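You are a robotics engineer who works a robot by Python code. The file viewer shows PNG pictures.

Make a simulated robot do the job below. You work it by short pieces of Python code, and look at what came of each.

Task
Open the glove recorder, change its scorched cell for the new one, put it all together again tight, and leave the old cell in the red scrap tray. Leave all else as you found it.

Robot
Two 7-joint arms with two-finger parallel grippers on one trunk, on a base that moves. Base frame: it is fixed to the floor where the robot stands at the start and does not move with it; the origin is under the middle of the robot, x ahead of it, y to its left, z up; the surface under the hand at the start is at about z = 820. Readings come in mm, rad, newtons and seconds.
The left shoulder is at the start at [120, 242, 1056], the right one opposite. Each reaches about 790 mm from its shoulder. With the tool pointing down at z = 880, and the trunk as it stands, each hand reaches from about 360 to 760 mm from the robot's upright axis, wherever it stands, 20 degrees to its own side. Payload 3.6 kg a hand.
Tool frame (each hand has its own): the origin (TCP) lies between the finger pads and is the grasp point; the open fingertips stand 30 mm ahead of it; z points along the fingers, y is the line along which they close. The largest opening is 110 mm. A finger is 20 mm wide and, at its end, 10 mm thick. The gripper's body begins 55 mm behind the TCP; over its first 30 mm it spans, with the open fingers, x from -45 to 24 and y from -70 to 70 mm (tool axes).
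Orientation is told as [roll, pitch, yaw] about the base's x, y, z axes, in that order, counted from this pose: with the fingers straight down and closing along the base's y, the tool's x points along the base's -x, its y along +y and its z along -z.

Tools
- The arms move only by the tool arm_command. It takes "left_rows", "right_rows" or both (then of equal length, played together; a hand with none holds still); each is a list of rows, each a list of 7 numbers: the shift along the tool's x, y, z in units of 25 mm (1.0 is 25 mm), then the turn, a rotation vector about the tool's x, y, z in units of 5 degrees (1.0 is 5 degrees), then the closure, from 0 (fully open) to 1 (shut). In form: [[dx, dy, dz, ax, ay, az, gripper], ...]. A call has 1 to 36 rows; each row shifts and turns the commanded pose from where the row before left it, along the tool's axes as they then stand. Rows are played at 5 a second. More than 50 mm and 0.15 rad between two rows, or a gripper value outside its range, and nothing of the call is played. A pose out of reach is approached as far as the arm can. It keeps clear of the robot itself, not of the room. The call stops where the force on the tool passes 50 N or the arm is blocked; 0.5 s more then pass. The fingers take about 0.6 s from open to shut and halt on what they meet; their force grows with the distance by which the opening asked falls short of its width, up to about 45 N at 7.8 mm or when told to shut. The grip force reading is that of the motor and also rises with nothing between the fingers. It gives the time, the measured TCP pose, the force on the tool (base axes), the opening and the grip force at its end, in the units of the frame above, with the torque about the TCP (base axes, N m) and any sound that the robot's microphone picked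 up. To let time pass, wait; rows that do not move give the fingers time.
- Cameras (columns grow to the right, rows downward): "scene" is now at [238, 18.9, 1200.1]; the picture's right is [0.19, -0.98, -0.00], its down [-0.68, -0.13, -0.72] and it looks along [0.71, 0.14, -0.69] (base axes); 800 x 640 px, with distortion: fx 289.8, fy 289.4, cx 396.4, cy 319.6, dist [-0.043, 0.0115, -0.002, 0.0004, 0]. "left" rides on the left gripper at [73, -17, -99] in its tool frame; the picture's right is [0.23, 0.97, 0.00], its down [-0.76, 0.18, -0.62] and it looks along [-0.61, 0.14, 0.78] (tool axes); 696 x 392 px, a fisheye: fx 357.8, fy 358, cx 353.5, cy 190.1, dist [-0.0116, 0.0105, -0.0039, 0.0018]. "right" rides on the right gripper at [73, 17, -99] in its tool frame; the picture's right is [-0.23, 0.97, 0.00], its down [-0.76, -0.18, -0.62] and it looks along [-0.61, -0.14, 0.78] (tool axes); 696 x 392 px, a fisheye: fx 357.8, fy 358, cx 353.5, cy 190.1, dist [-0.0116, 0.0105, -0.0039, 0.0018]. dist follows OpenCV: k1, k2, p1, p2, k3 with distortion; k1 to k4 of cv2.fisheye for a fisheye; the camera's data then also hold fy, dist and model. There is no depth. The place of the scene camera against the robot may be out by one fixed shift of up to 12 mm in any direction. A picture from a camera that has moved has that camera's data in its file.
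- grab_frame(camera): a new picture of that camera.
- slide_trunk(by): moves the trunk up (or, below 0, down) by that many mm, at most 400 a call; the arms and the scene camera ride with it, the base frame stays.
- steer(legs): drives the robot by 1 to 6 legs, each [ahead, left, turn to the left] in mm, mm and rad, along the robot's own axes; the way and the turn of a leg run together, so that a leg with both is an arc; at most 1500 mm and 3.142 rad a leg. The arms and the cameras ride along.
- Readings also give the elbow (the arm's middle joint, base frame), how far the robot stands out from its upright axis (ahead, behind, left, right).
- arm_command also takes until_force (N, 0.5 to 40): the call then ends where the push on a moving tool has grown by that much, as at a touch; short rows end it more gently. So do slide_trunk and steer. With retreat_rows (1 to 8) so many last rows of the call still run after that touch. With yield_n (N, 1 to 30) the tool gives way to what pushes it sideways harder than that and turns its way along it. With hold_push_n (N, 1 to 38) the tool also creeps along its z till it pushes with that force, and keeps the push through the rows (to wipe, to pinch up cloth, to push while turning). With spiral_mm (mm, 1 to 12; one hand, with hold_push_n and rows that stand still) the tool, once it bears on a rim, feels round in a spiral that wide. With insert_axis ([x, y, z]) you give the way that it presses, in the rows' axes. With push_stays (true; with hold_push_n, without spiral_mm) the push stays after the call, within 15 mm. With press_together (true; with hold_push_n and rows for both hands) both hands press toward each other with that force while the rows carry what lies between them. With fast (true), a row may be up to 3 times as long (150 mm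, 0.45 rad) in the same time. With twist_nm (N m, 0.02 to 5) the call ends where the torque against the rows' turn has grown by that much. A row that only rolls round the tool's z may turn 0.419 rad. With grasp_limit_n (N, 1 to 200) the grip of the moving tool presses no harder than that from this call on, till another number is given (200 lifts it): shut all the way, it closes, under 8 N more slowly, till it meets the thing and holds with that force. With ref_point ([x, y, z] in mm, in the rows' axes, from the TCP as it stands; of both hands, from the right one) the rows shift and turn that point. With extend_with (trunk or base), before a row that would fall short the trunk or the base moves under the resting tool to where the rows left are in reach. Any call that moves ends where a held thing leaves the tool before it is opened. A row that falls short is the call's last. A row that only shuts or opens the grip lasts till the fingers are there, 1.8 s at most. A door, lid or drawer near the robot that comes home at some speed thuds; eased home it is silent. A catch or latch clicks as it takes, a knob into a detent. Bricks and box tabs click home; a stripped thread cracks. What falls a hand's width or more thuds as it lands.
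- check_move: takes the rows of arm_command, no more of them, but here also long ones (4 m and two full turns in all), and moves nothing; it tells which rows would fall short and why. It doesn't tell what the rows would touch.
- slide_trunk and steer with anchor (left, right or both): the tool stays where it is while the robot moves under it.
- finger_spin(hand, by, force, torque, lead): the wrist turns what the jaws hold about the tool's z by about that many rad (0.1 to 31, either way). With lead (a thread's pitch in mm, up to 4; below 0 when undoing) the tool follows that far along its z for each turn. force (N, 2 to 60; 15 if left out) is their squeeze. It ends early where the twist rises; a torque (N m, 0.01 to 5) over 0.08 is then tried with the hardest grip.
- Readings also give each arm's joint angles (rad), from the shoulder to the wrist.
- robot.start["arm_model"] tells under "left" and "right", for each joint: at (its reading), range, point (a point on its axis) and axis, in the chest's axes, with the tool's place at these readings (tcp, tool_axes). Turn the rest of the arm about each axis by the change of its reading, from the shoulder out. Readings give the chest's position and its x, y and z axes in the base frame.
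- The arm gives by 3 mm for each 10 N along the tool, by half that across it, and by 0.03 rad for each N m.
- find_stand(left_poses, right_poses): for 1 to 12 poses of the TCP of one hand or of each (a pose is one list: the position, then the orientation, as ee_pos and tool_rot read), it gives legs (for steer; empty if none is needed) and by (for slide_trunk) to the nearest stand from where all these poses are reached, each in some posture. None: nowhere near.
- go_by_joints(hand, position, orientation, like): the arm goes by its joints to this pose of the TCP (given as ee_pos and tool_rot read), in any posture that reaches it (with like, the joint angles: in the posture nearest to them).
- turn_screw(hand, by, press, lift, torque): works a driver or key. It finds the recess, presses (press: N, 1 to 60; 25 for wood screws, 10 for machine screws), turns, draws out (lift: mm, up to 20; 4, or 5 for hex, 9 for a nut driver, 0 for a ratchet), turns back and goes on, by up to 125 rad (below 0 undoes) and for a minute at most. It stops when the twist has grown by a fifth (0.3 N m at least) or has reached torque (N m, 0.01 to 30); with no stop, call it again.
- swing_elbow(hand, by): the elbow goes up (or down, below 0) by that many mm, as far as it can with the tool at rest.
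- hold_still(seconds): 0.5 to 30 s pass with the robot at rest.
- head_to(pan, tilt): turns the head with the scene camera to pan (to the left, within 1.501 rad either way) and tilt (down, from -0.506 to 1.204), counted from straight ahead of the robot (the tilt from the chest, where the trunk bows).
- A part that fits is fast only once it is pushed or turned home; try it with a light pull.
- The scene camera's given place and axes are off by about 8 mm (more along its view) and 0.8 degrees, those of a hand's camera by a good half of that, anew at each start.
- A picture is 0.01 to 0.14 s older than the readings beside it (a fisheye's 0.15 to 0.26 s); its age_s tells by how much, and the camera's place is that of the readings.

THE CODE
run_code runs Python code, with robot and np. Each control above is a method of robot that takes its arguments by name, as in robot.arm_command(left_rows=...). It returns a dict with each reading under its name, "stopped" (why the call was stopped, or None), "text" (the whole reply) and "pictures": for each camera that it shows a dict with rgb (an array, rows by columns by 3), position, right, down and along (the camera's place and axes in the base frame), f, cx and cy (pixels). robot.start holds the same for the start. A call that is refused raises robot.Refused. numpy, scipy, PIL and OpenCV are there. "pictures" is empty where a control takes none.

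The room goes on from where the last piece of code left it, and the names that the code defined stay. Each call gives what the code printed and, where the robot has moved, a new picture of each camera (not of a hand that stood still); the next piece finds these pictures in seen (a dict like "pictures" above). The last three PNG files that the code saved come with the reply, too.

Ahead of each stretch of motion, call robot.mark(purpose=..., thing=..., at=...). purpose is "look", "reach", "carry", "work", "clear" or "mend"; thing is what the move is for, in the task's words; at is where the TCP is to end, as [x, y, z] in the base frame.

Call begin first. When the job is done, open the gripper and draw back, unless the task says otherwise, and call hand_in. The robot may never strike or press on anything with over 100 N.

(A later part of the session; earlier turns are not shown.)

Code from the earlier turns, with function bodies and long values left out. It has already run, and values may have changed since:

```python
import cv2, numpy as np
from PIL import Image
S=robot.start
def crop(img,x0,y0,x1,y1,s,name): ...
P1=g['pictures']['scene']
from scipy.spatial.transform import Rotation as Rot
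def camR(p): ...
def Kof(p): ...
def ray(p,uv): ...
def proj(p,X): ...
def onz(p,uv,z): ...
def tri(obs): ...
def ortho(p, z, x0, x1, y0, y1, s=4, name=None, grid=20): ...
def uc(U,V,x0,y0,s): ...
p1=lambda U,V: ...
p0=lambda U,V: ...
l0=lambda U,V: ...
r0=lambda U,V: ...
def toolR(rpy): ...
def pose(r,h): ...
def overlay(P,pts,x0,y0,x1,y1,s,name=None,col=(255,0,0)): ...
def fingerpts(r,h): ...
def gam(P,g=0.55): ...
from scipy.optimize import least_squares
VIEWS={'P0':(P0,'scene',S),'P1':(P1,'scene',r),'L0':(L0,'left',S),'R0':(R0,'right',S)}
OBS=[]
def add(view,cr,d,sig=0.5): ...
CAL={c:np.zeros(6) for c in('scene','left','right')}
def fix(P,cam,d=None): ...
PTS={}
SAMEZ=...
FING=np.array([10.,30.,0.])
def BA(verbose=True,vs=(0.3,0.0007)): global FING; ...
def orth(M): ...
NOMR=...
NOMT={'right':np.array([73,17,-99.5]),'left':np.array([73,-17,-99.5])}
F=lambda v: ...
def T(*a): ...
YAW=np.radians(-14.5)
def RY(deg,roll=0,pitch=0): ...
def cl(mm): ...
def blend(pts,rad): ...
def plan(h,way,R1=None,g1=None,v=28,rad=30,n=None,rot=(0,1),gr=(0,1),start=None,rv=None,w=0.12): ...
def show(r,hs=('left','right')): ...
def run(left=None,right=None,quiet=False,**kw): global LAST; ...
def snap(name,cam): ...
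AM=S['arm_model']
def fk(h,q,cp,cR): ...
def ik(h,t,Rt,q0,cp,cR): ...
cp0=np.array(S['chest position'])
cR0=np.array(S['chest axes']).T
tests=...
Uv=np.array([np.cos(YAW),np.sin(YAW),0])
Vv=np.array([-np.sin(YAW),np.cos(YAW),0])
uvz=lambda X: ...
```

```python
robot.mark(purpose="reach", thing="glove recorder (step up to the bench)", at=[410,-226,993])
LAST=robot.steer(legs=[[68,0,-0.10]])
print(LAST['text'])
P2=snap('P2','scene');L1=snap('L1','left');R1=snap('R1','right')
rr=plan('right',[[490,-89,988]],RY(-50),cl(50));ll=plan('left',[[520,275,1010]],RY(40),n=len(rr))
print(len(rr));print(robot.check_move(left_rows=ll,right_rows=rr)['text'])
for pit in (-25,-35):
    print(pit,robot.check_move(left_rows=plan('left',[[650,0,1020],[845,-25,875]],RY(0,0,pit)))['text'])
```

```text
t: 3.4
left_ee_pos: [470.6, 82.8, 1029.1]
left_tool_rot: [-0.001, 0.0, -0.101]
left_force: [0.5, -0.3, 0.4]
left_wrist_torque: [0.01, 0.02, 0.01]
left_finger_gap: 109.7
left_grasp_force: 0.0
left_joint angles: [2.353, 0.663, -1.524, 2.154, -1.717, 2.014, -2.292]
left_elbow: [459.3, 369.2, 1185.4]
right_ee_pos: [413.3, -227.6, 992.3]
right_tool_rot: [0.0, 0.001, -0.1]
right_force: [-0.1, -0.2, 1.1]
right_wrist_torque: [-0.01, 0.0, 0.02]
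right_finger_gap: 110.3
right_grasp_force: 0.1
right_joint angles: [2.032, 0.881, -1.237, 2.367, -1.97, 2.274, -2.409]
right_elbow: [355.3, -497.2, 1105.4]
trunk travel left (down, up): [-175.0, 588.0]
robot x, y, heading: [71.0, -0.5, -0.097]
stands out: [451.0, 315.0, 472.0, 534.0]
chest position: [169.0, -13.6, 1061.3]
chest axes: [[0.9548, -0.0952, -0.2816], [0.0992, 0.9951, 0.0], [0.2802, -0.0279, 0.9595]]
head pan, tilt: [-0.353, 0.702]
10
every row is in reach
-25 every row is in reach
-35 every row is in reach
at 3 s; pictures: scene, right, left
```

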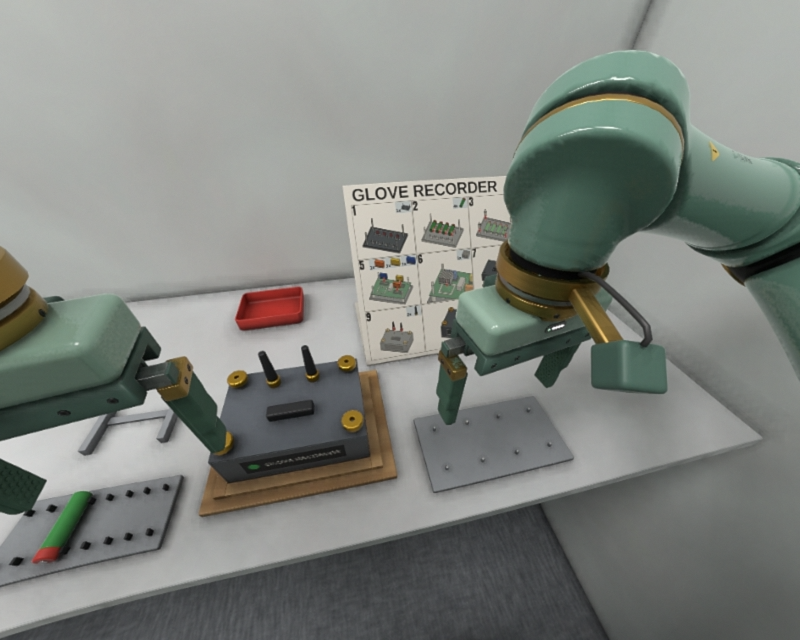

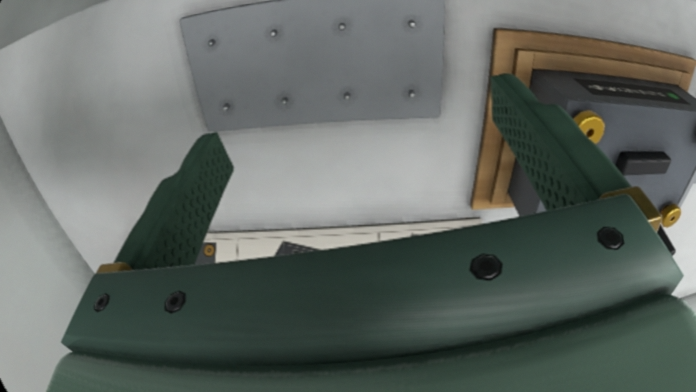

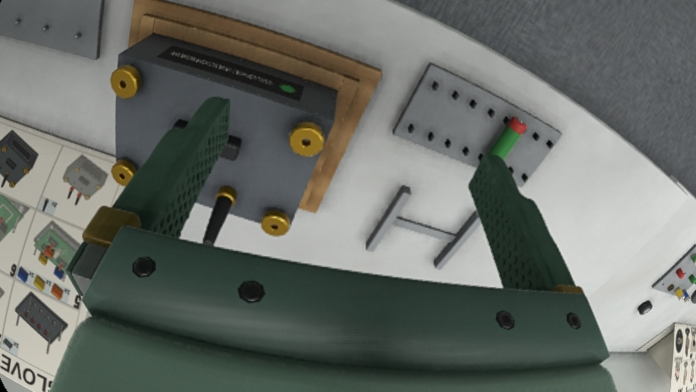

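```python
robot.mark(purpose="reach", thing="front right nut of the glove recorder", at=[490,-89,923])
rr=plan('right',[[490,-89,975]],RY(-50),cl(50),n=11);ll=plan('left',[[545,285,1010]],RY(35),n=len(rr))
run(ll,rr)
P3=snap('P3','scene');L2=snap('L2','left');R2=snap('R2','right')
print(LAST['right_elbow'],LAST['chest position'])
```

```text
left [543.5, 284.8, 1010.1] [0.11, 0.23, 35.07] F [-0.1, 0.5, -0.5] T [-0.04, -0.03, -0.01] gap 109.7 gf 0.2 j [2.45, 1.204, -1.785, 2.026, -2.026, 2.239, -2.396]
right [490.6, -89.5, 975.9] [-0.17, 0.06, -49.68] F [0.2, 0.2, 0.2] T [-0.01, -0.03, 0.01] gap 50.1 gf 0.1 j [1.936, 0.346, -1.292, 1.962, -2.22, 2.302, -1.566]
t 7.1 stopped None {"left joints allow a turn about the tool's z of": [0.524, -5.76], "right joints allow a turn about the tool's z of": [4.887, -1.571]}
[455.2, -366.6, 1090.8] [168.4, -11.8, 1063.3]
at 7 s; pictures: scene, right, left
```

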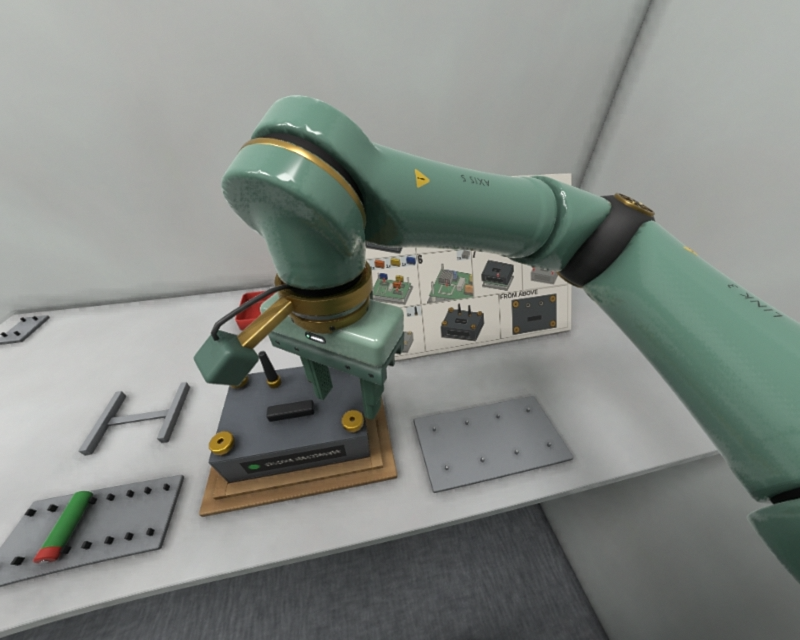

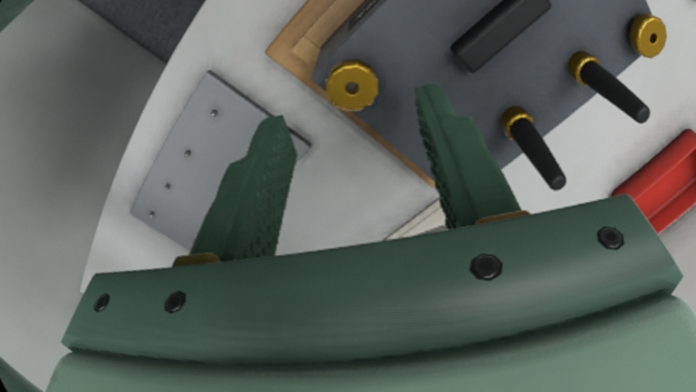

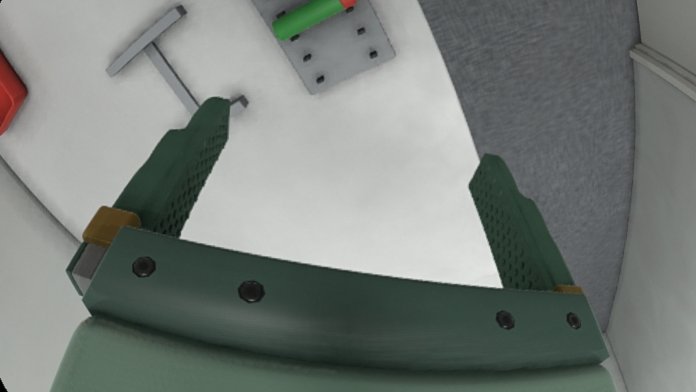

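```python
def tiles(view,names,half=16,s=8,cols=6,g=0.7,extra=None):
    P=gam(F(view),g);H,W=P['rgb'].shape[:2];ims=[];org={}
    pad=cv2.copyMakeBorder(P['rgb'],40,40,40,40,cv2.BORDER_CONSTANT)
    for k in names:
        X=PTS[k] if k in PTS else extra[k]
        u,v=proj(P,X)[0]
        if not(2<u<W-2 and 2<v<H-2): continue
        x0,y0=int(round(u))-half,int(round(v))-half
        im=np.array(Image.fromarray(pad[y0+40:y0+40+2*half,x0+40:x0+40+2*half]).resize((2*half*s,2*half*s),Image.BICUBIC))
        cv2.circle(im,(int(round((u-x0+.5)*s-.5)),int(round((v-y0+.5)*s-.5))),2,(255,0,0),-1)
        cv2.putText(im,view+':'+k,(3,14),0,0.5,(0,255,255),1);im[:1]=255;im[:,:1]=255
        org[k]=(x0,y0,len(ims));ims.append(im)
    while len(ims)%cols: ims.append(np.zeros_like(ims[0]))
    TIL[view]=(org,half,s,cols)
    return np.vstack([np.hstack(ims[i:i+cols]) for i in range(0,len(ims),cols)])
TIL={}
def addt(view,d,sig=0.5):
    org,half,s,cols=TIL[view]
    for k,(U,V) in d.items():
        x0,y0,i=org[k];U-=(i%cols)*2*half*s;V-=(i//cols)*2*half*s
        assert 0<=U<2*half*s and 0<=V<2*half*s,k
        OBS.append((view,k,uc(U,V,x0,y0,s),sig))
def fcorners(view):
    P,h,rd=VIEWS[view];Rt=camR(P)@NOMR[h].T;t=P['position']-Rt@NOMT[h]
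    return {'@%s,%d,%d'%(h,sx,sy):t+Rt@np.array([sx*FING[0],sy*(rd[h+'_finger_gap']/2+FING[2]),FING[1]]) for sx in(1,-1) for sy in(1,-1)}
fc=fcorners('R2')
Image.fromarray(tiles('R2',['FR','BL','woodFR','antL','antR','plFL','plFR','plBL','pF0','pF1','pF2','pF3']+list(fc),extra=fc,cols=5)).save('a.png')
Image.fromarray(tiles('R1',['FR','BL','woodFR','led','cbFR','plFR','plBL','plBR','pF0','pF1','pF2','pF3','pB0','pB1','pB2','pB3'],cols=5)).save('b.png')
crop(gam(R2,0.7)['rgb'],250,10,480,170,6,'c.png')
```

```text
Traceback (most recent call last):
  File "code16", line 29, in <module>
    Image.fromarray(tiles('R1',['FR','BL','woodFR','led','cbFR','plFR','plBL','plBR','pF0','pF1','pF2','pF3','pB0','pB1','pB2','pB3'],cols=5)).save('b.png')
                    ~~~~~^^^^^^^^^^^^^^^^^^^^^^^^^^^^^^^^^^^^^^^^^^^^^^^^^^^^^^^^^^^^^^^^^^^^^^^^^^^^^^^^^^^^^^^^^^^^^^^^^^^^^^^^^^^^^^^^^^^^
  File "code16", line 6, in tiles
    X=PTS[k] if k in PTS else extra[k]
                              ~~~~~^^^
TypeError: 'NoneType' object is not subscriptable
at 7 s; pictures: a.png
```

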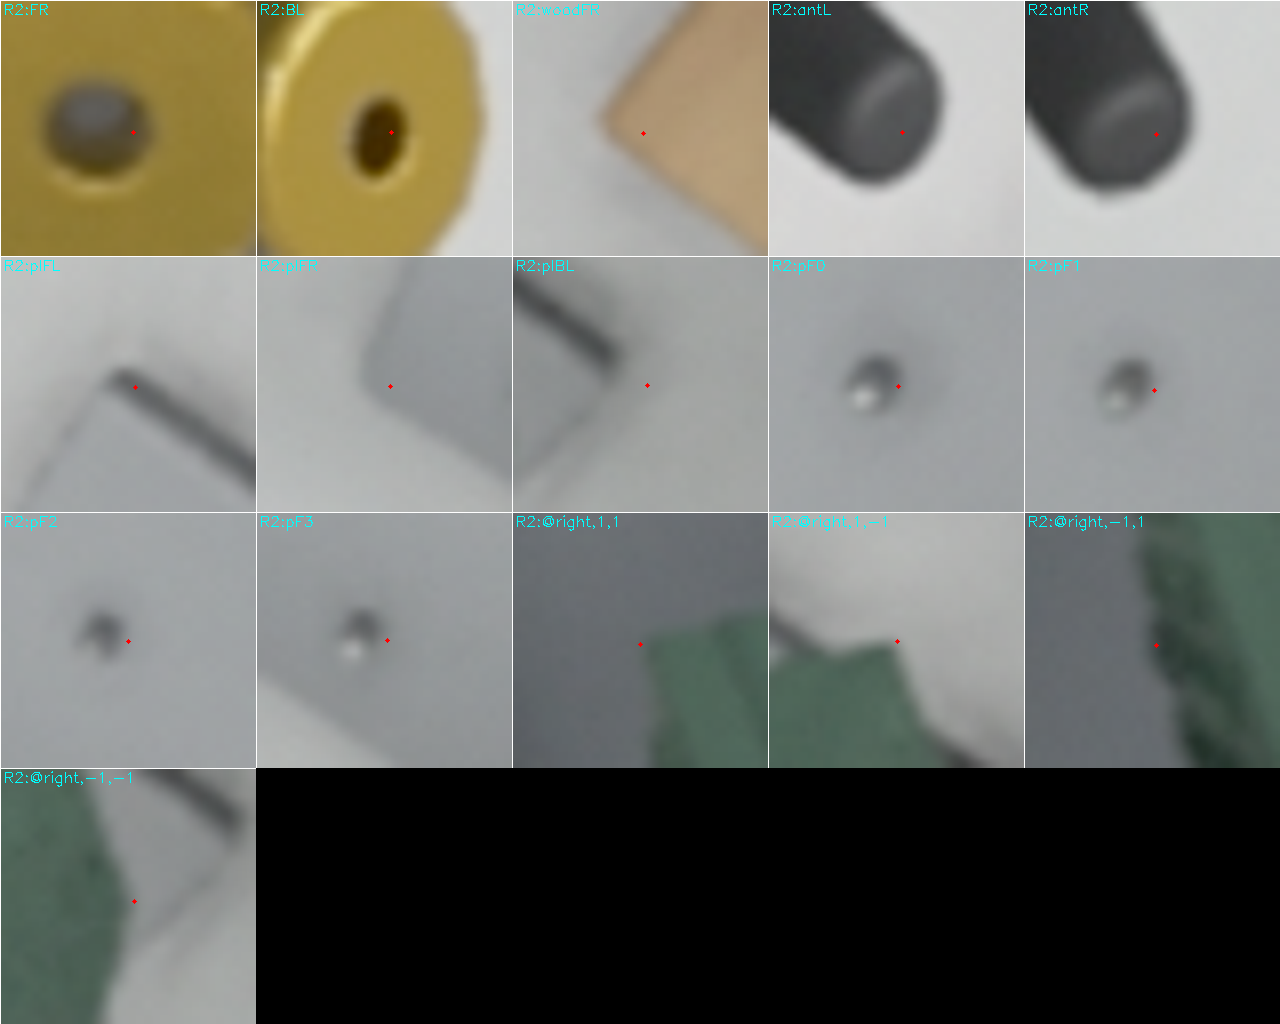

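```python
addt('R2',{'FR':(98,130),'BL':(379,138),'woodFR':(601,120),'antL':(893,121),'antR':(1136,133),'plFL':(108,382),'plFR':(358,378),'plBL':(612,377),'pF0':(873,385),'pF1':(1127,388),'pF2':(102,637),'pF3':(359,634),'@right,1,1':(641,641),'@right,1,-1':(894,643),'@right,-1,-1':(130,903)})
Image.fromarray(tiles('R1',['FR','BL','woodFR','led','cbFR','plBL','pF0','pF1','pF2','pF3','pB0','pB1','pB2','pB3'],cols=5)).save('a.png')
Image.fromarray(tiles('L1',['FR','FL','BL','BR','woodFR','woodFL','led','cbFR','cbFL','antL','plBL','pB0','pB1','kF0','kF1','kF2','kF3','kF6','kF7','kB0','kB1','kB2','kB3','nub'],cols=6,half=14)).save('b.png')
Image.fromarray(tiles('P2',['FR','BL','BR','woodFR','woodFL','led','cbFR','cbFL','antL','antR','plFL','plFR','plBL','pF0','pF1','pF2','pF3','pB0','pB1','pB2','pB3','kF0','kF1','kF2','kF3','kF6','kB0','kB1','kB2','kB3','kB6','nub'],cols=7,half=10,s=9)).save('c.png')
```

```text
at 7 s; pictures: a.png, b.png, c.png
```

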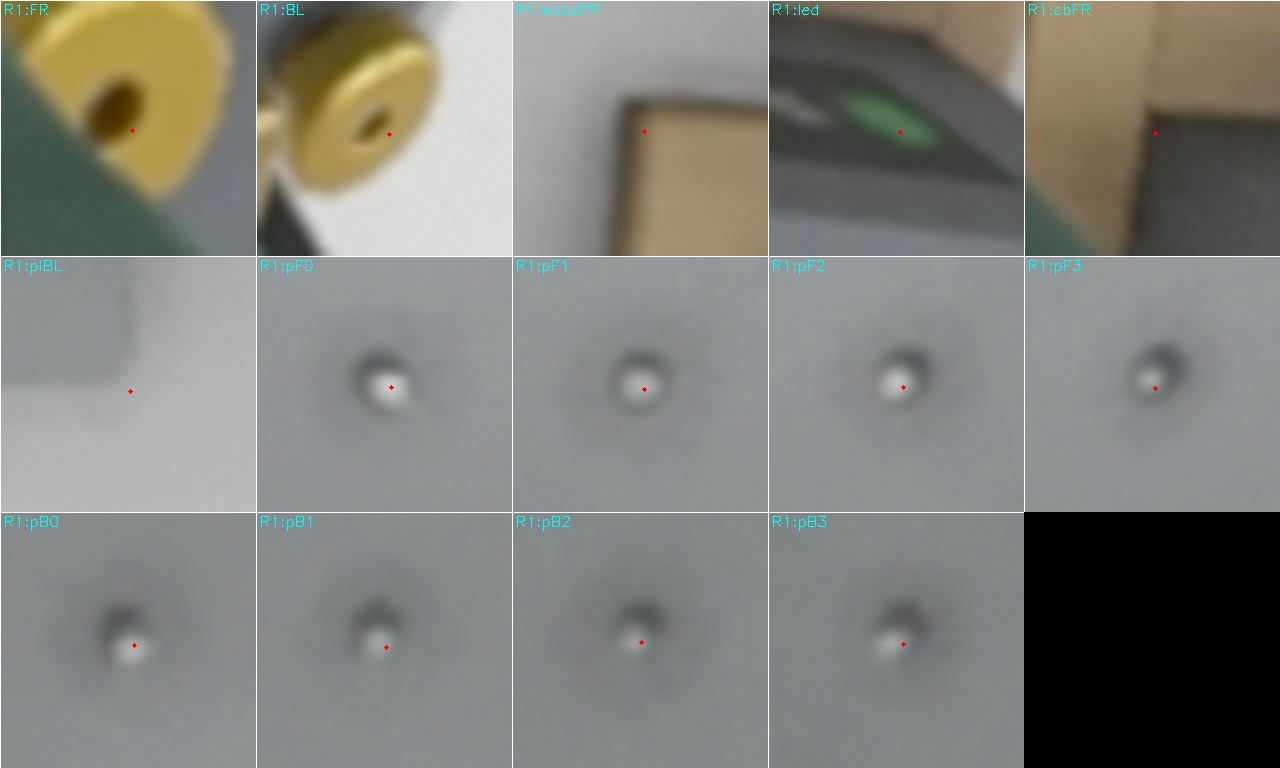

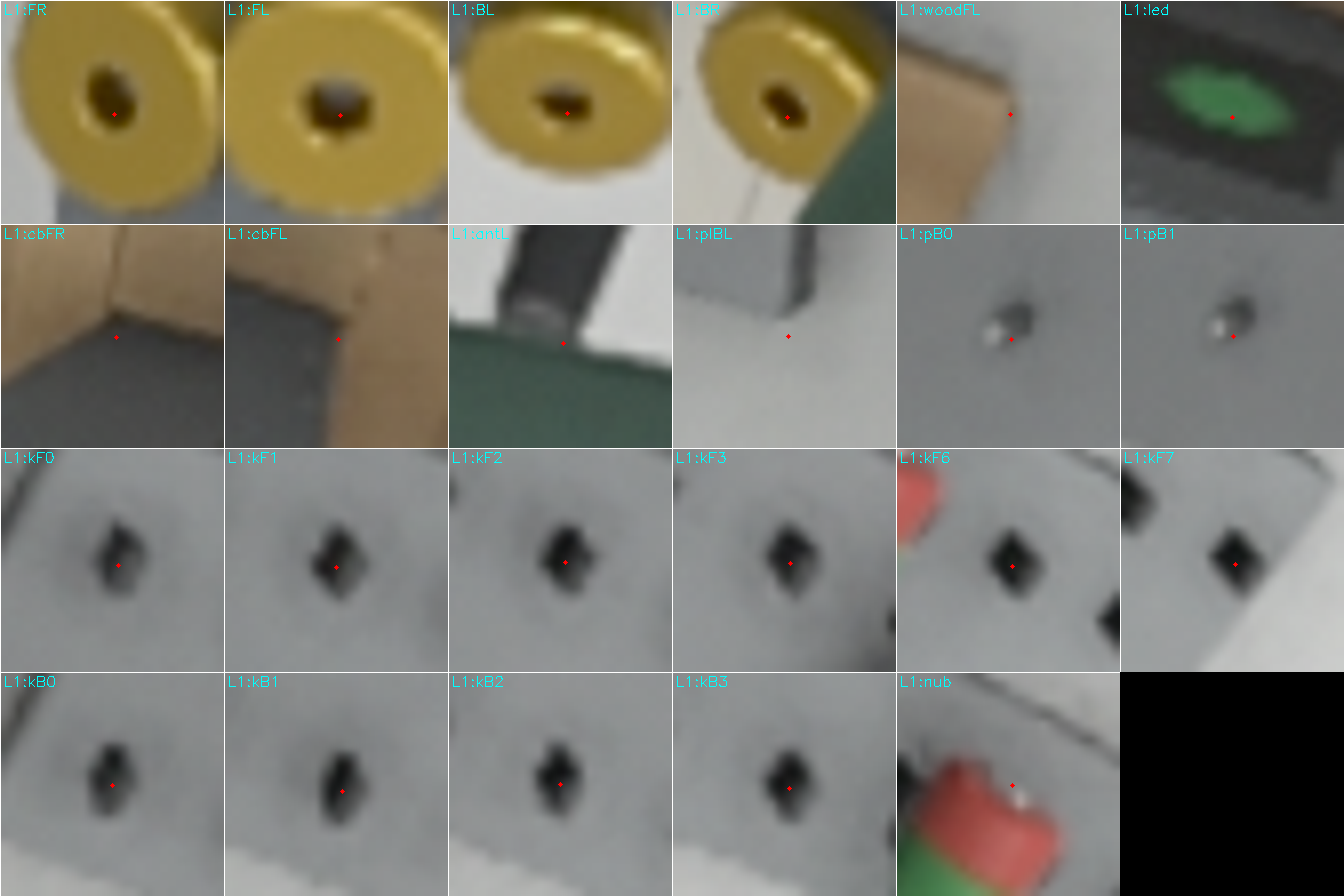

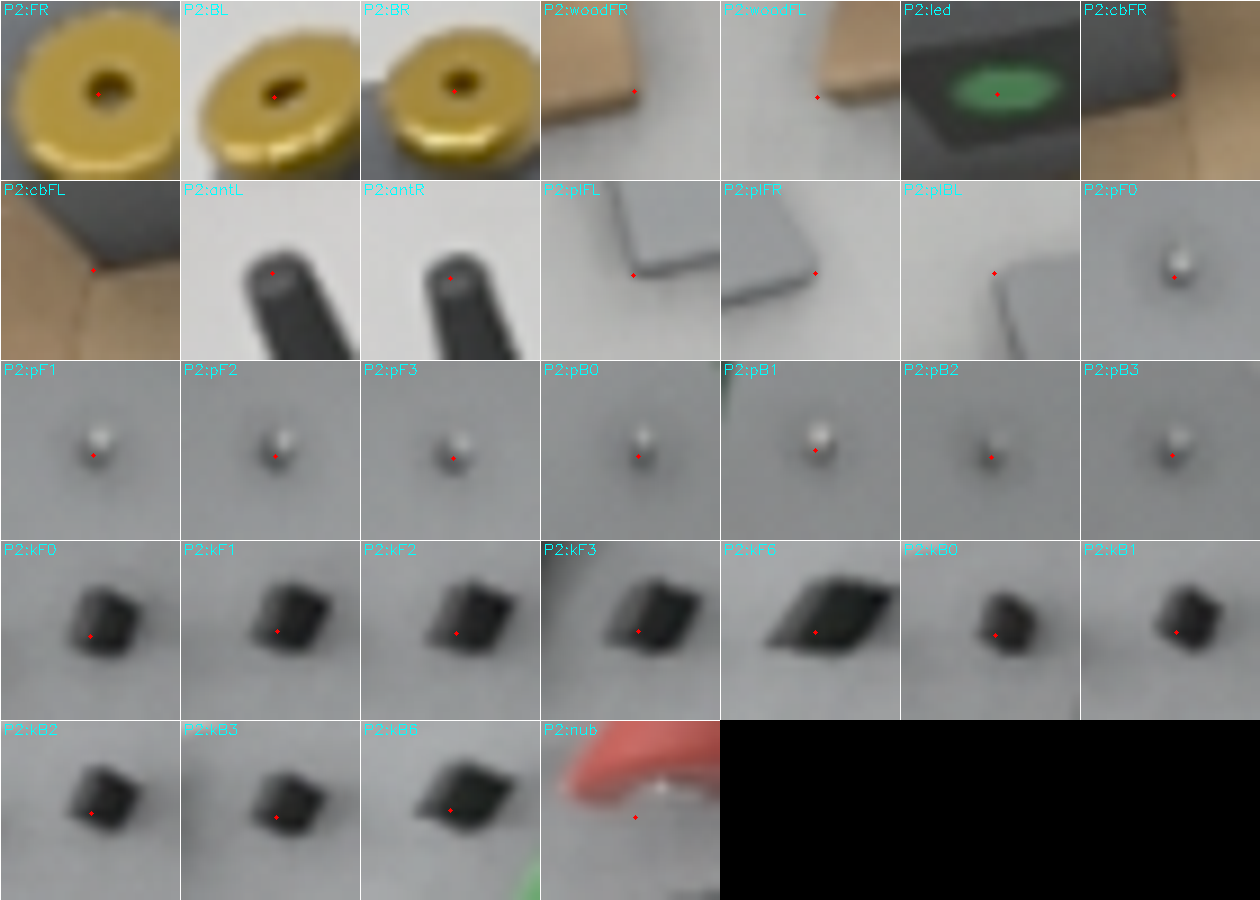

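```python
addt('R1',{'FR':(114,112),'BL':(374,126),'woodFR':(636,110),'led':(889,119),'cbFR':(1149,113),'plBL':(130,386),'pF0':(383,380),'pF1':(640,380),'pF2':(902,377),'pF3':(1159,373),'pB0':(126,637),'pB1':(377,631),'pB2':(639,629),'pB3':(899,631)})
addt('L1',{'FR':(111,98),'FL':(337,108),'BL':(564,106),'BR':(785,107),'woodFL':(1013,97),'led':(1228,100),'cbFR':(111,313),'cbFL':(345,324),'plBL':(786,320),'pB0':(1007,325),'pB1':(1231,319),'kF0':(120,560),'kF1':(339,563),'kF2':(566,559),'kF3':(791,560),'kF6':(1015,565),'kF7':(1238,562),'kB0':(112,780),'kB1':(342,788),'kB2':(559,779),'kB3':(790,786),'nub':(1020,797)})
addt('P2',{'FR':(108,90),'BL':(283,92),'BR':(462,82),'woodFR':(640,92),'woodFL':(818,92),'led':(1006,89),'cbFR':(1181,93),'cbFL':(100,268),'antL':(273,277),'antR':(453,277),'plFL':(637,268),'plFR':(818,268),'plBL':(998,267),'pF0':(1178,268),'pF1':(97,447),'pF2':(279,449),'pF3':(457,452),'pB0':(642,447),'pB1':(820,444),'pB2':(996,450),'pB3':(1177,447),'kF0':(105,623),'kF1':(291,618),'kF2':(471,619),'kF3':(653,618),'kF6':(831,617),'kB0':(1007,624),'kB1':(1190,619),'kB2':(105,799),'kB3':(289,804),'kB6':(465,798)})
import inspect
def BA(verbose=True):
    global FING
    cnt={}
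    for v,k,uv,s in OBS:
        if k[0]!='@': cnt.setdefault(k,[]).append((v,uv))
    names=[k for k in cnt if len(cnt[k])>1]
    for k in names:
        if k not in PTS: PTS[k]=tri([(F(v),uv) for v,uv in cnt[k]])[0]
    cams=['scene','left','right'];vn=[v for v in VIEWS if any(o[0]==v for o in OBS)]
    x0=np.r_[np.concatenate([CAL[c] for c in cams]),FING,np.zeros(6*len(vn)),np.concatenate([PTS[k] for k in names])]
    idx={k:i for i,k in enumerate(names)};o=21+6*len(vn)
    byv={v:[ob for ob in OBS if ob[0]==v and (ob[1][0]=='@' or ob[1] in idx)] for v in vn}
    def res(x,lab=False):
        X=x[o:].reshape(-1,3);out=[];labs=[]
        for j,v in enumerate(vn):
            P,c,rd=VIEWS[v];d=x[6*cams.index(c):6*cams.index(c)+6];dv=x[21+6*j:27+6*j]
            Q=fix(P,c,d+dv);W=[]
            for _,k,uv,s in byv[v]:
                if k[0]=='@':
                    h,sx,sy=k[1:].split(',');q=np.array([int(sx)*x[18],int(sy)*(rd[h+'_finger_gap']/2+x[20]),x[19]])
                    if h==c:
                        Q2=fix(P,c,dv);Rt=camR(Q2)@NOMR[h].T;t=Q2['position']-Rt@NOMT[h]
                    else: t,Rt=pose(rd,h)
                    W.append(t+Rt@q)
                else: W.append(X[idx[k]])
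            if W:
                e=(proj(Q,W)-np.array([ob[2] for ob in byv[v]]))
                if lab: labs+=[(v,ob[1],ee) for ob,ee in zip(byv[v],e)]
                out.append((e/np.array([ob[3] for ob in byv[v]])[:,None]).ravel())
            out.append(dv/(np.r_[[2.]*3,[0.002]*3] if c=='scene' else np.r_[[0.4]*3,[0.001]*3]))
        out.append(x[0:6]/np.r_[8,8,10,[0.012]*3]);out.append(x[6:12]/np.r_[4,4,7,[0.006]*3]);out.append(x[12:18]/np.r_[4,4,7,[0.006]*3])
        out.append((x[18:21]-[10,30,0])/[1,0.5,0.5])
        for g in SAMEZ:
            z=np.array([X[idx[k],2] for k in g if k in idx])
            if len(z)>1: out.append((z-z.mean())/0.2)
        return labs if lab else np.concatenate(out)
    sol=least_squares(res,x0,loss='soft_l1',x_scale='jac',max_nfev=25);x=sol.x
    for i,c in enumerate(cams): CAL[c]=x[6*i:6*i+6].copy()
    FING=x[18:21].copy()
    for j,v in enumerate(vn): DV[v]=x[21+6*j:27+6*j].copy()
    cov=np.linalg.pinv(sol.jac.T@sol.jac);sd=np.sqrt(np.diag(cov))
    for k in names: PTS[k]=x[o+3*idx[k]:o+3*idx[k]+3].copy()
    if verbose:
        for i,c in enumerate(cams): print(c,CAL[c][:3],np.round(np.degrees(CAL[c][3:]),2).tolist(),'sd',sd[6*i:6*i+3])
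        print('fing',FING,'cost',sol.cost)
        L=res(x,True);print('rms',np.sqrt(np.mean([e@e for _,_,e in L])));print([(v,k,e.round(1).tolist()) for v,k,e in L if np.linalg.norm(e)>1.0])
    return {k:sd[o+3*idx[k]:o+3*idx[k]+3] for k in names}
DV={}
def F(v): return fix(VIEWS[v][0],VIEWS[v][1],CAL[VIEWS[v][1]]+DV.get(v,0))
sd=BA()
for k in PTS: print(k,PTS[k],sd[k])
for v in DV: print(v,DV[v][:3],np.degrees(DV[v][3:]).round(2).tolist())
for v,(P,h,rd) in VIEWS.items():
    if h!='scene':
        t,R=pose(rd,h);print(v,R.T@(P['position']-t),np.degrees(Rot.from_matrix(R.T@camR(P)@NOMR[h].T).as_rotvec()).round(2).tolist())
```

```text
scene [-6.3 -8.4 -5.2] [-0.31, 0.43, 0.35] sd [1.6 1.8 1.5]
left [-1.6 -3.  -0.8] [-0.21, -0.13, -0.18] sd [0.4 0.6 0.8]
right [ 0.8  3.7 11. ] [-0.28, 0.02, -0.51] sd [0.3 0.5 0.8]
fing [ 9.5 30.   0.6] cost 57.98887958912391
rms 0.4398124572770472
[('P0', 'woodFR', [-0.4, 2.9]), ('P0', '@right,-1,-1', [-0.2, -1.7]), ('P1', 'woodFL', [-0.2, 1.1]), ('L0', 'woodFR', [-0.3, -1.4]), ('L0', 'nub', [0.5, 1.1]), ('R1', 'plBL', [-0.3, -0.9])]
FL [526.3  53.3 908.7] [0.8 0.4 1.1]
FR [488.4 -89.2 908.7] [0.6 0.4 1.1]
BL [614.8  29.6 908.7] [0.9 0.5 1.1]
BR [ 576.6 -112.6  908.7] [0.9 0.6 1.1]
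woodFR [ 435.2 -122.3  826. ] [0.6 0.5 1.2]
woodFL [496.4 107.9 826.1] [0.8 0.6 1.2]
antL [595.  -13.9 954. ] [3.2 0.5 2.8]
antR [581.2 -64.4 954.3] [2.5 0.7 2.3]
led [504.1  32.3 867.4] [0.8 0.4 1.3]
cbFL [515.6  71.5 836.6] [0.8 0.6 1.2]
cbFR [469.7 -99.8 836.6] [0.7 0.4 1.2]
pF0 [ 414.6 -184.   829.1] [0.6 0.5 1.2]
pF1 [ 402.  -232.2  829.1] [0.6 0.6 1.2]
pF2 [ 389.2 -280.2  829.1] [0.6 0.7 1.2]
pF3 [ 376.4 -328.2  829.1] [0.6 0.9 1.2]
pB0 [ 468.6 -198.3  829.1] [0.7 0.5 1.2]
pB2 [ 442.9 -294.3  829.1] [0.7 0.8 1.2]
pB3 [ 430.2 -342.6  829.1] [0.7 0.9 1.2]
plFL [ 398.6 -154.4  825.7] [0.6 0.5 1.3]
plFR [ 348.1 -345.1  825.8] [0.7 1.  1.3]
plBL [ 497.5 -180.9  825.8] [0.8 0.5 1.3]
pB1 [ 455.7 -246.5  829.1] [0.7 0.6 1.2]
kF0 [499.3 156.3 831.5] [0.9 0.7 1.5]
kF1 [504.8 177.2 831.5] [1.  0.8 1.5]
kF2 [509.9 196.4 831.5] [1.  0.9 1.6]
kF3 [515.6 217.5 831.5] [1.  1.  1.6]
kF6 [531.3 276.8 831.5] [1.2 1.2 1.6]
kF7 [537.  297.8 831.5] [1.2 1.4 1.6]
kB0 [545.5 143.9 831.5] [1.1 0.7 1.5]
kB1 [551.  164.9 831.5] [1.1 0.8 1.6]
kB2 [556.  184.  831.5] [1.2 0.9 1.6]
kB3 [561.7 205.  831.5] [1.2 1.  1.6]
kB6 [577.5 264.4 831.5] [1.3 1.2 1.6]
kB7 [583.2 285.3 831.5] [1.4 1.4 1.6]
nub [515.3 248.5 837.7] [2.1 2.1 3.3]
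P0 [ 0.9 -1.1  0.7] [0.04, 0.0, 0.02]
P1 [-0.7  0.  -0.5] [-0.02, 0.02, -0.03]
L0 [-0.  -0.4 -0.9] [0.03, -0.01, 0.08]
R0 [ 0.1 -0.2  0.3] [0.02, -0.01, -0.0]
P2 [-0.5  0.6 -0.4] [-0.03, -0.01, 0.02]
L1 [-0.1  0.2  0.1] [-0.03, -0.0, -0.03]
R1 [ 0.5  0.5 -0.5] [-0.01, 0.02, 0.04]
R2 [ 0.3 -0.   0.4] [-0.03, 0.05, -0.06]
L0 [  72.2  -16.9 -100.2] [0.09, 0.01, 0.01]
R0 [ 73.3  16.6 -99.5] [0.01, 0.05, 0.06]
L1 [ 74.4 -17.7 -97.8] [-0.08, -0.01, -0.03]
R1 [ 73.6  17.1 -97.9] [-0.03, -0.03, 0.02]
L2 [ 72.1 -17.2 -99.2] [-0.06, -0.01, 0.06]
R2 [ 75.8  16.1 -99.5] [0.0, -0.07, 0.13]
at 7 s; pictures: none, as the robot has not moved
```

```python
NOMT={'right':np.array([73,17,-99.]),'left':np.array([73,-17,-99.])}
RAW=dict(VIEWS)
def mixview(P,h,rd,w):
    if h=='scene': return P
    t,R=pose(rd,h);Q=dict(P);Rc=camR(P);Rt=R@NOMR[h]
    Rm=Rc@Rot.from_rotvec(w*Rot.from_matrix(Rc.T@Rt).as_rotvec()).as_matrix()
    Q['position']=(1-w)*P['position']+w*(t+R@NOMT[h]);Q['right'],Q['down'],Q['along']=Rm[:,0],Rm[:,1],Rm[:,2];return Q
OBS[:]=[o for o in OBS if not(o[1] in('woodFR','nub') )]
for w in (0,0.5,1):
    for v,(P,h,rd) in RAW.items(): VIEWS[v]=(mixview(P,h,rd,w),h,rd)
    print('w',w);BA();print([ (v,DV[v][:3].round(1).tolist()) for v in DV if v[0]!='P']);print(PTS['FR'],PTS['plFL'])
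for v in('R0','R1','R2'):
    rd=RAW[v][2];print(v,rd['right_ee_pos'],fk('right',rd['right_joint angles'],np.array(rd['chest position']),np.array(rd['chest axes']).T)[0])
```

```text
w 0
scene [-6.7 -8.7 -5.6] [-0.29, 0.46, 0.37] sd [1.6 1.8 1.5]
left [-1.7 -2.9 -1.3] [-0.29, -0.11, -0.18] sd [0.4 0.6 0.8]
right [ 0.6  4.  10.5] [-0.29, 0.08, -0.48] sd [0.3 0.5 0.8]
fing [ 9.5 30.   0.6] cost 44.73785623579924
rms 0.3535033553119004
[('P0', '@right,-1,-1', [-0.4, -1.4]), ('P1', 'woodFL', [-0.2, 1.0]), ('R0', 'plFL', [0.8, 0.6])]
[('L0', [-0.1, -0.4, -0.5]), ('R0', [0.0, -0.2, 0.3]), ('L1', [-0.1, 0.2, 0.1]), ('R1', [0.5, 0.5, -0.5]), ('R2', [0.4, -0.1, 0.3])]
[488.4 -89.  909.4] [ 398.7 -154.2  826.1]
w 0.5
scene [-6.8 -9.  -5.7] [-0.28, 0.48, 0.38] sd [1.5 1.7 1.5]
left [-1.6 -3.1 -1.3] [-0.38, -0.12, -0.19] sd [0.4 0.6 0.8]
right [ 0.9  4.  10.3] [-0.29, -0.04, -0.48] sd [0.3 0.5 0.8]
fing [ 9.5 30.   0.6] cost 41.50205225475244
rms 0.34029528086597904
[('P0', '@right,-1,-1', [-0.6, -1.2]), ('P1', 'woodFL', [-0.2, 1.0])]
[('L0', [-0.1, 0.0, -0.6]), ('R0', [-0.2, -0.0, 0.2]), ('L1', [-0.0, -0.2, 0.2]), ('R1', [0.4, 0.5, -0.1]), ('R2', [0.3, -0.4, -0.0])]
[489.2 -89.3 909. ] [ 399.2 -154.6  825.7]
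w 1
scene [-7.  -9.2 -5.7] [-0.27, 0.52, 0.37] sd [1.5 1.7 1.5]
left [-1.6 -3.3 -1.2] [-0.45, -0.13, -0.21] sd [0.4 0.6 0.8]
right [ 1.2  4.  10.3] [-0.3, -0.16, -0.49] sd [0.3 0.5 0.8]
fing [ 9.5 30.   0.6] cost 45.16830855826624
rms 0.33781868406289156
[('P0', '@right,-1,-1', [-0.6, -1.1]), ('P1', 'woodFL', [-0.1, 1.0]), ('L0', 'cbFR', [-1.0, -0.3]), ('L0', '@left,1,1', [0.7, -0.7]), ('R1', 'plBL', [-0.4, -1.0])]
[('L0', [-0.2, 0.3, -0.5]), ('R0', [-0.5, 0.0, 0.2]), ('L1', [0.0, -0.9, 0.5]), ('R1', [0.4, 0.4, 0.1]), ('R2', [0.1, -1.0, -0.4])]
[489.9 -89.4 908.4] [ 399.6 -154.9  825. ]
R0 [366.4, -187.4, 993.0] [ 365.8 -187.7  994. ]
R1 [413.3, -227.6, 992.3] [ 412.8 -226.8  993.4]
R2 [490.6, -89.5, 975.9] [488.7 -86.5 977.8]
at 7 s; pictures: none, as the robot has not moved
```

```python
for v,(P,h,rd) in RAW.items(): VIEWS[v]=(mixview(P,h,rd,0.5),h,rd)
BA(False)
def snap(name,cam):
    g=robot.grab_frame(camera=cam);P=g['pictures'][cam];RAW[name]=(P,cam,LAST);VIEWS[name]=(mixview(P,cam,LAST,0.5),cam,LAST);DV.pop(name,None);return VIEWS[name][0]
def tp(view):
    P,h,rd=VIEWS[view];Q=fix(P,h,DV.get(view,np.zeros(6)));Rt=camR(Q)@NOMR[h].T;return Q['position']-Rt@NOMT[h],Rt
t,R=tp('R2');print(t,R.T@(PTS['FR']-t))
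ortho(F('R2'),909,465,515,-114,-64,s=16,name='a.png',grid=5)
crop(gam(R2,0.7)['rgb'],250,10,480,170,6,'b.png')
crop(P3['rgb'],430,235,590,355,8,'c.png')
print('cFR top',T(('P1',uc(935,787,230,255,6)),('P0',uc(1062,669,260,220,4)),('L0',uc(79,259,60,30,3)),('R0',uc(729,287,140,40,2))))
```

```text
[489.5 -88.4 975.9] [-0.5 -0.6 66.9]
cFR top (array([471.2, -99.9, 893.7]), [1.1, 0.7, 0.5, 0.1])
at 7 s; pictures: a.png, b.png, c.png
```

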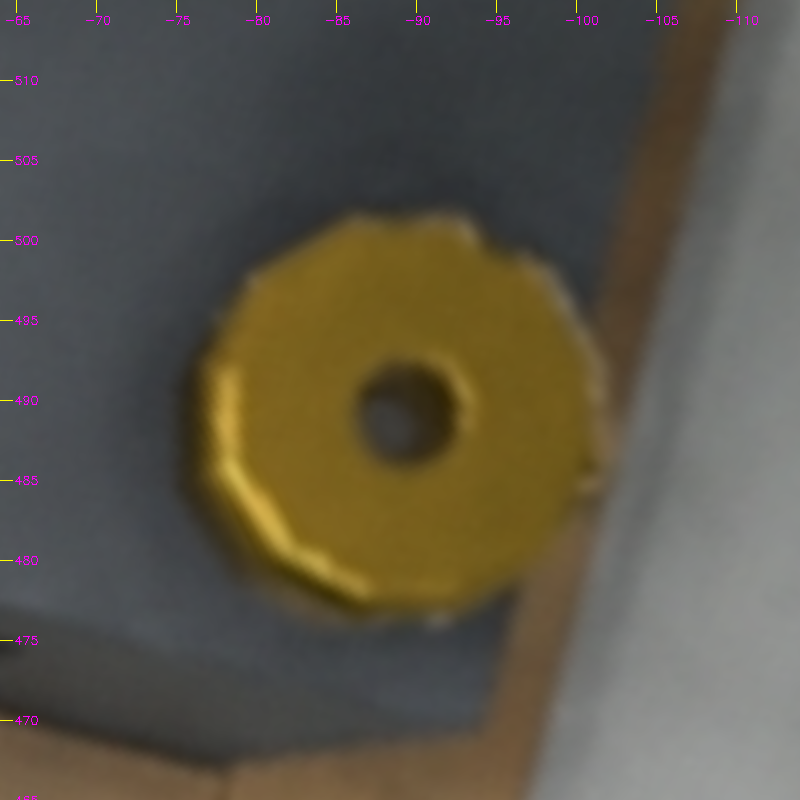

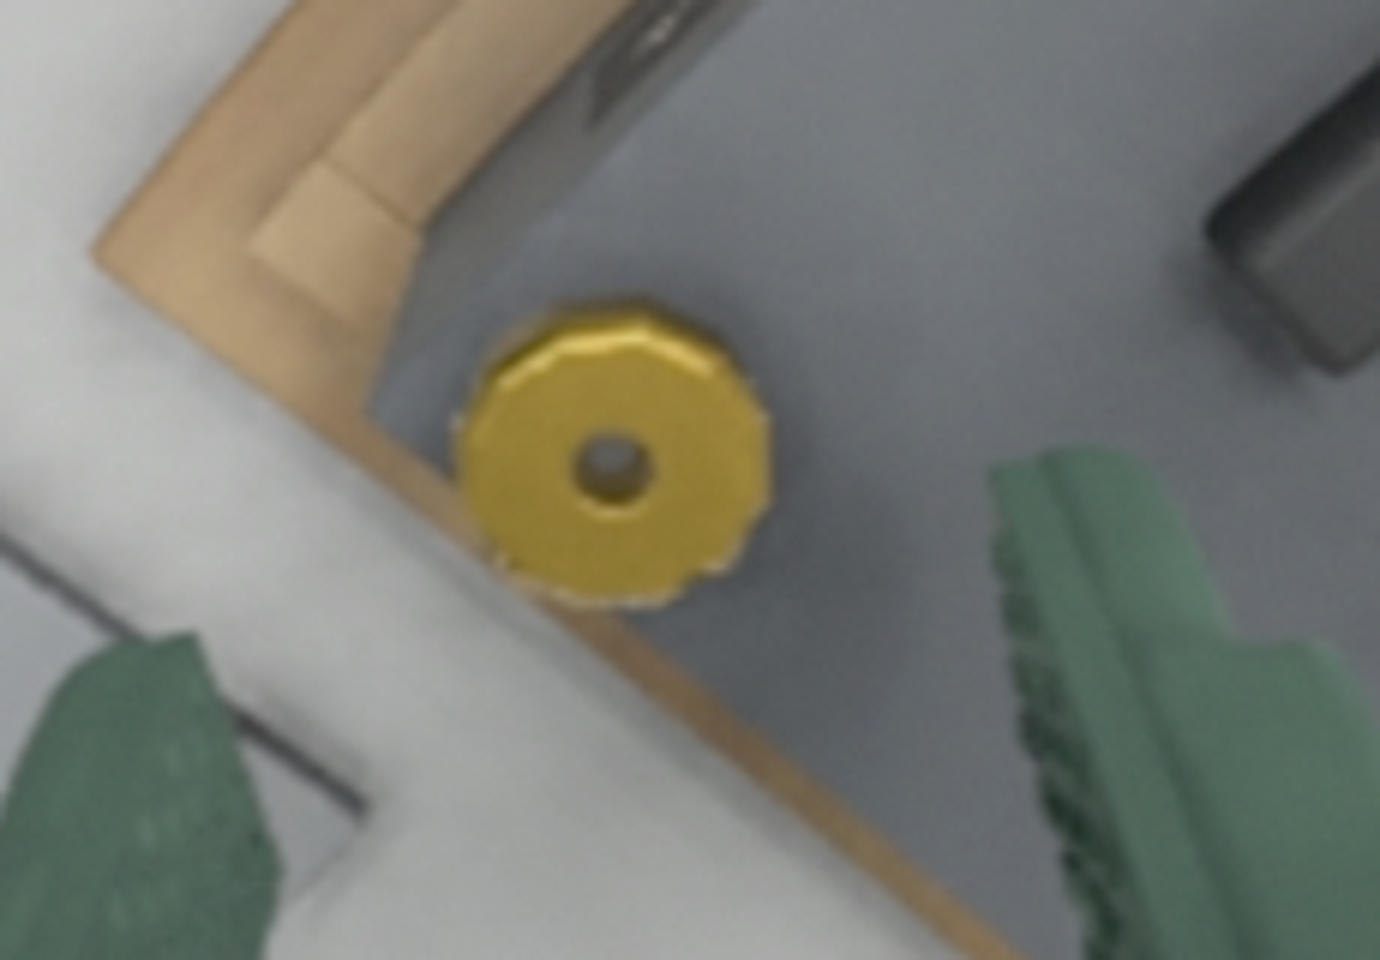

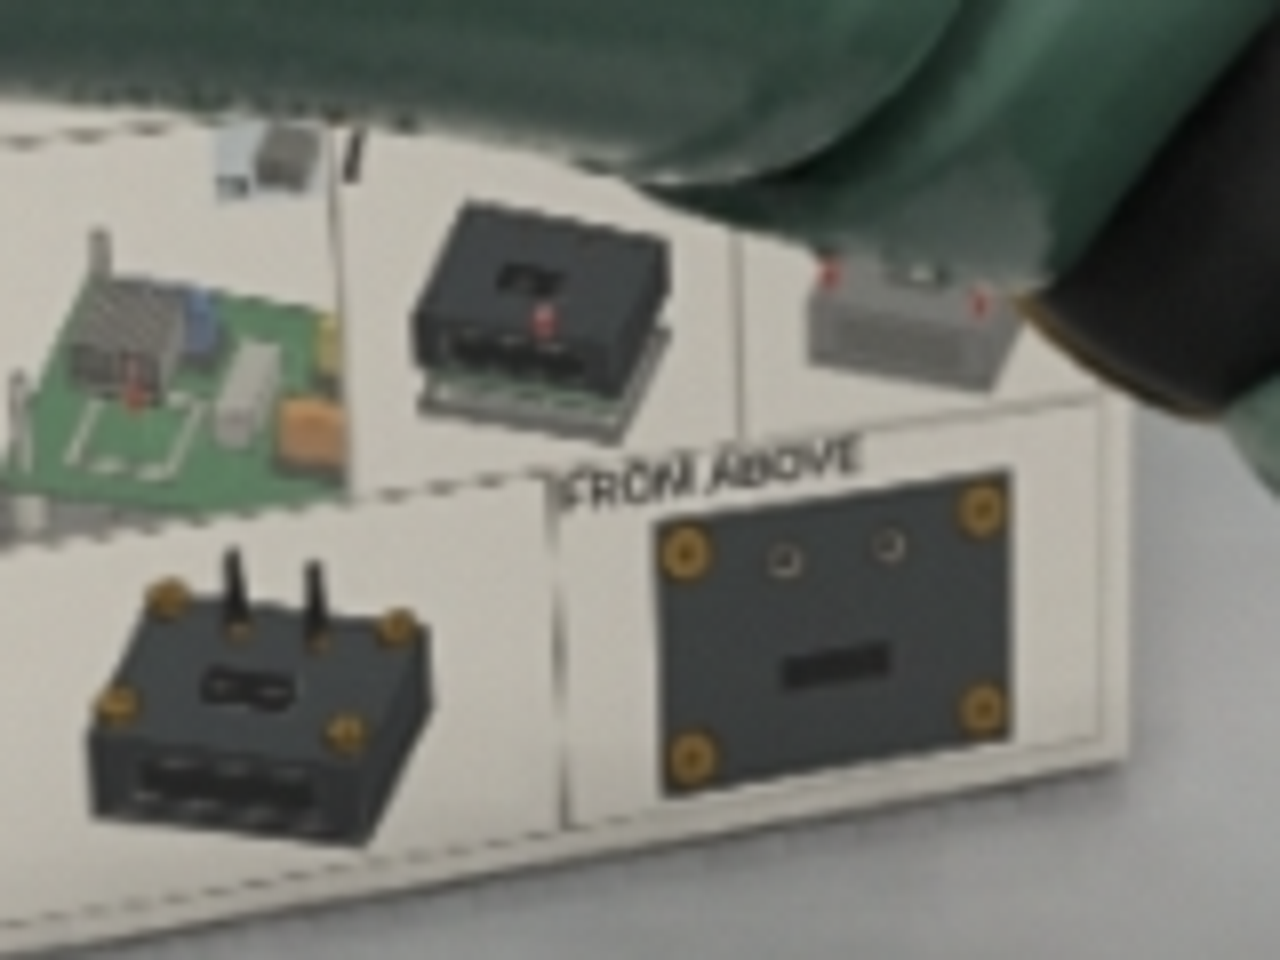

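```python
robot.mark(purpose="reach", thing="front right nut of the glove recorder", at=[489.2,-89.3,928])
run(right=plan('right',[[489.2,-89.3,928]],RY(-104.5),cl(36),start=tp('R2'),rot=(0,0.85))+[[0,0,0,0,0,0,cl(36)]])
R3=snap('R3','right')
fc=fcorners('R3')
Image.fromarray(tiles('R3',['FR','BR','antL','antR','plFL','plFR','plBL','pF0','pF1','pF2','pF3','pB0','pB1']+list(fc),extra=fc,cols=5)).save('a.png')
crop(gam(R3,0.7)['rgb'],250,60,480,240,6,'b.png')
t,R=tp('R3');print(t,R.T@(PTS['FR']-t))
```

```text
right [489.4, -89.9, 927.7] [-0.06, 0.0, -104.97] F [-0.7, 0.3, 0.1] T [0.01, 0.0, 0.02] gap 36.1 gf 0.1 j [1.782, 0.353, -1.286, 2.014, -2.374, 2.318, -0.606]
t 10.1 stopped None {"right joints allow a turn about the tool's z of": [3.84, -2.618]}
[488.8 -89.  927.4] [-0.1  0.5 18.4]
at 10 s; pictures: scene, right, a.png, b.png
```

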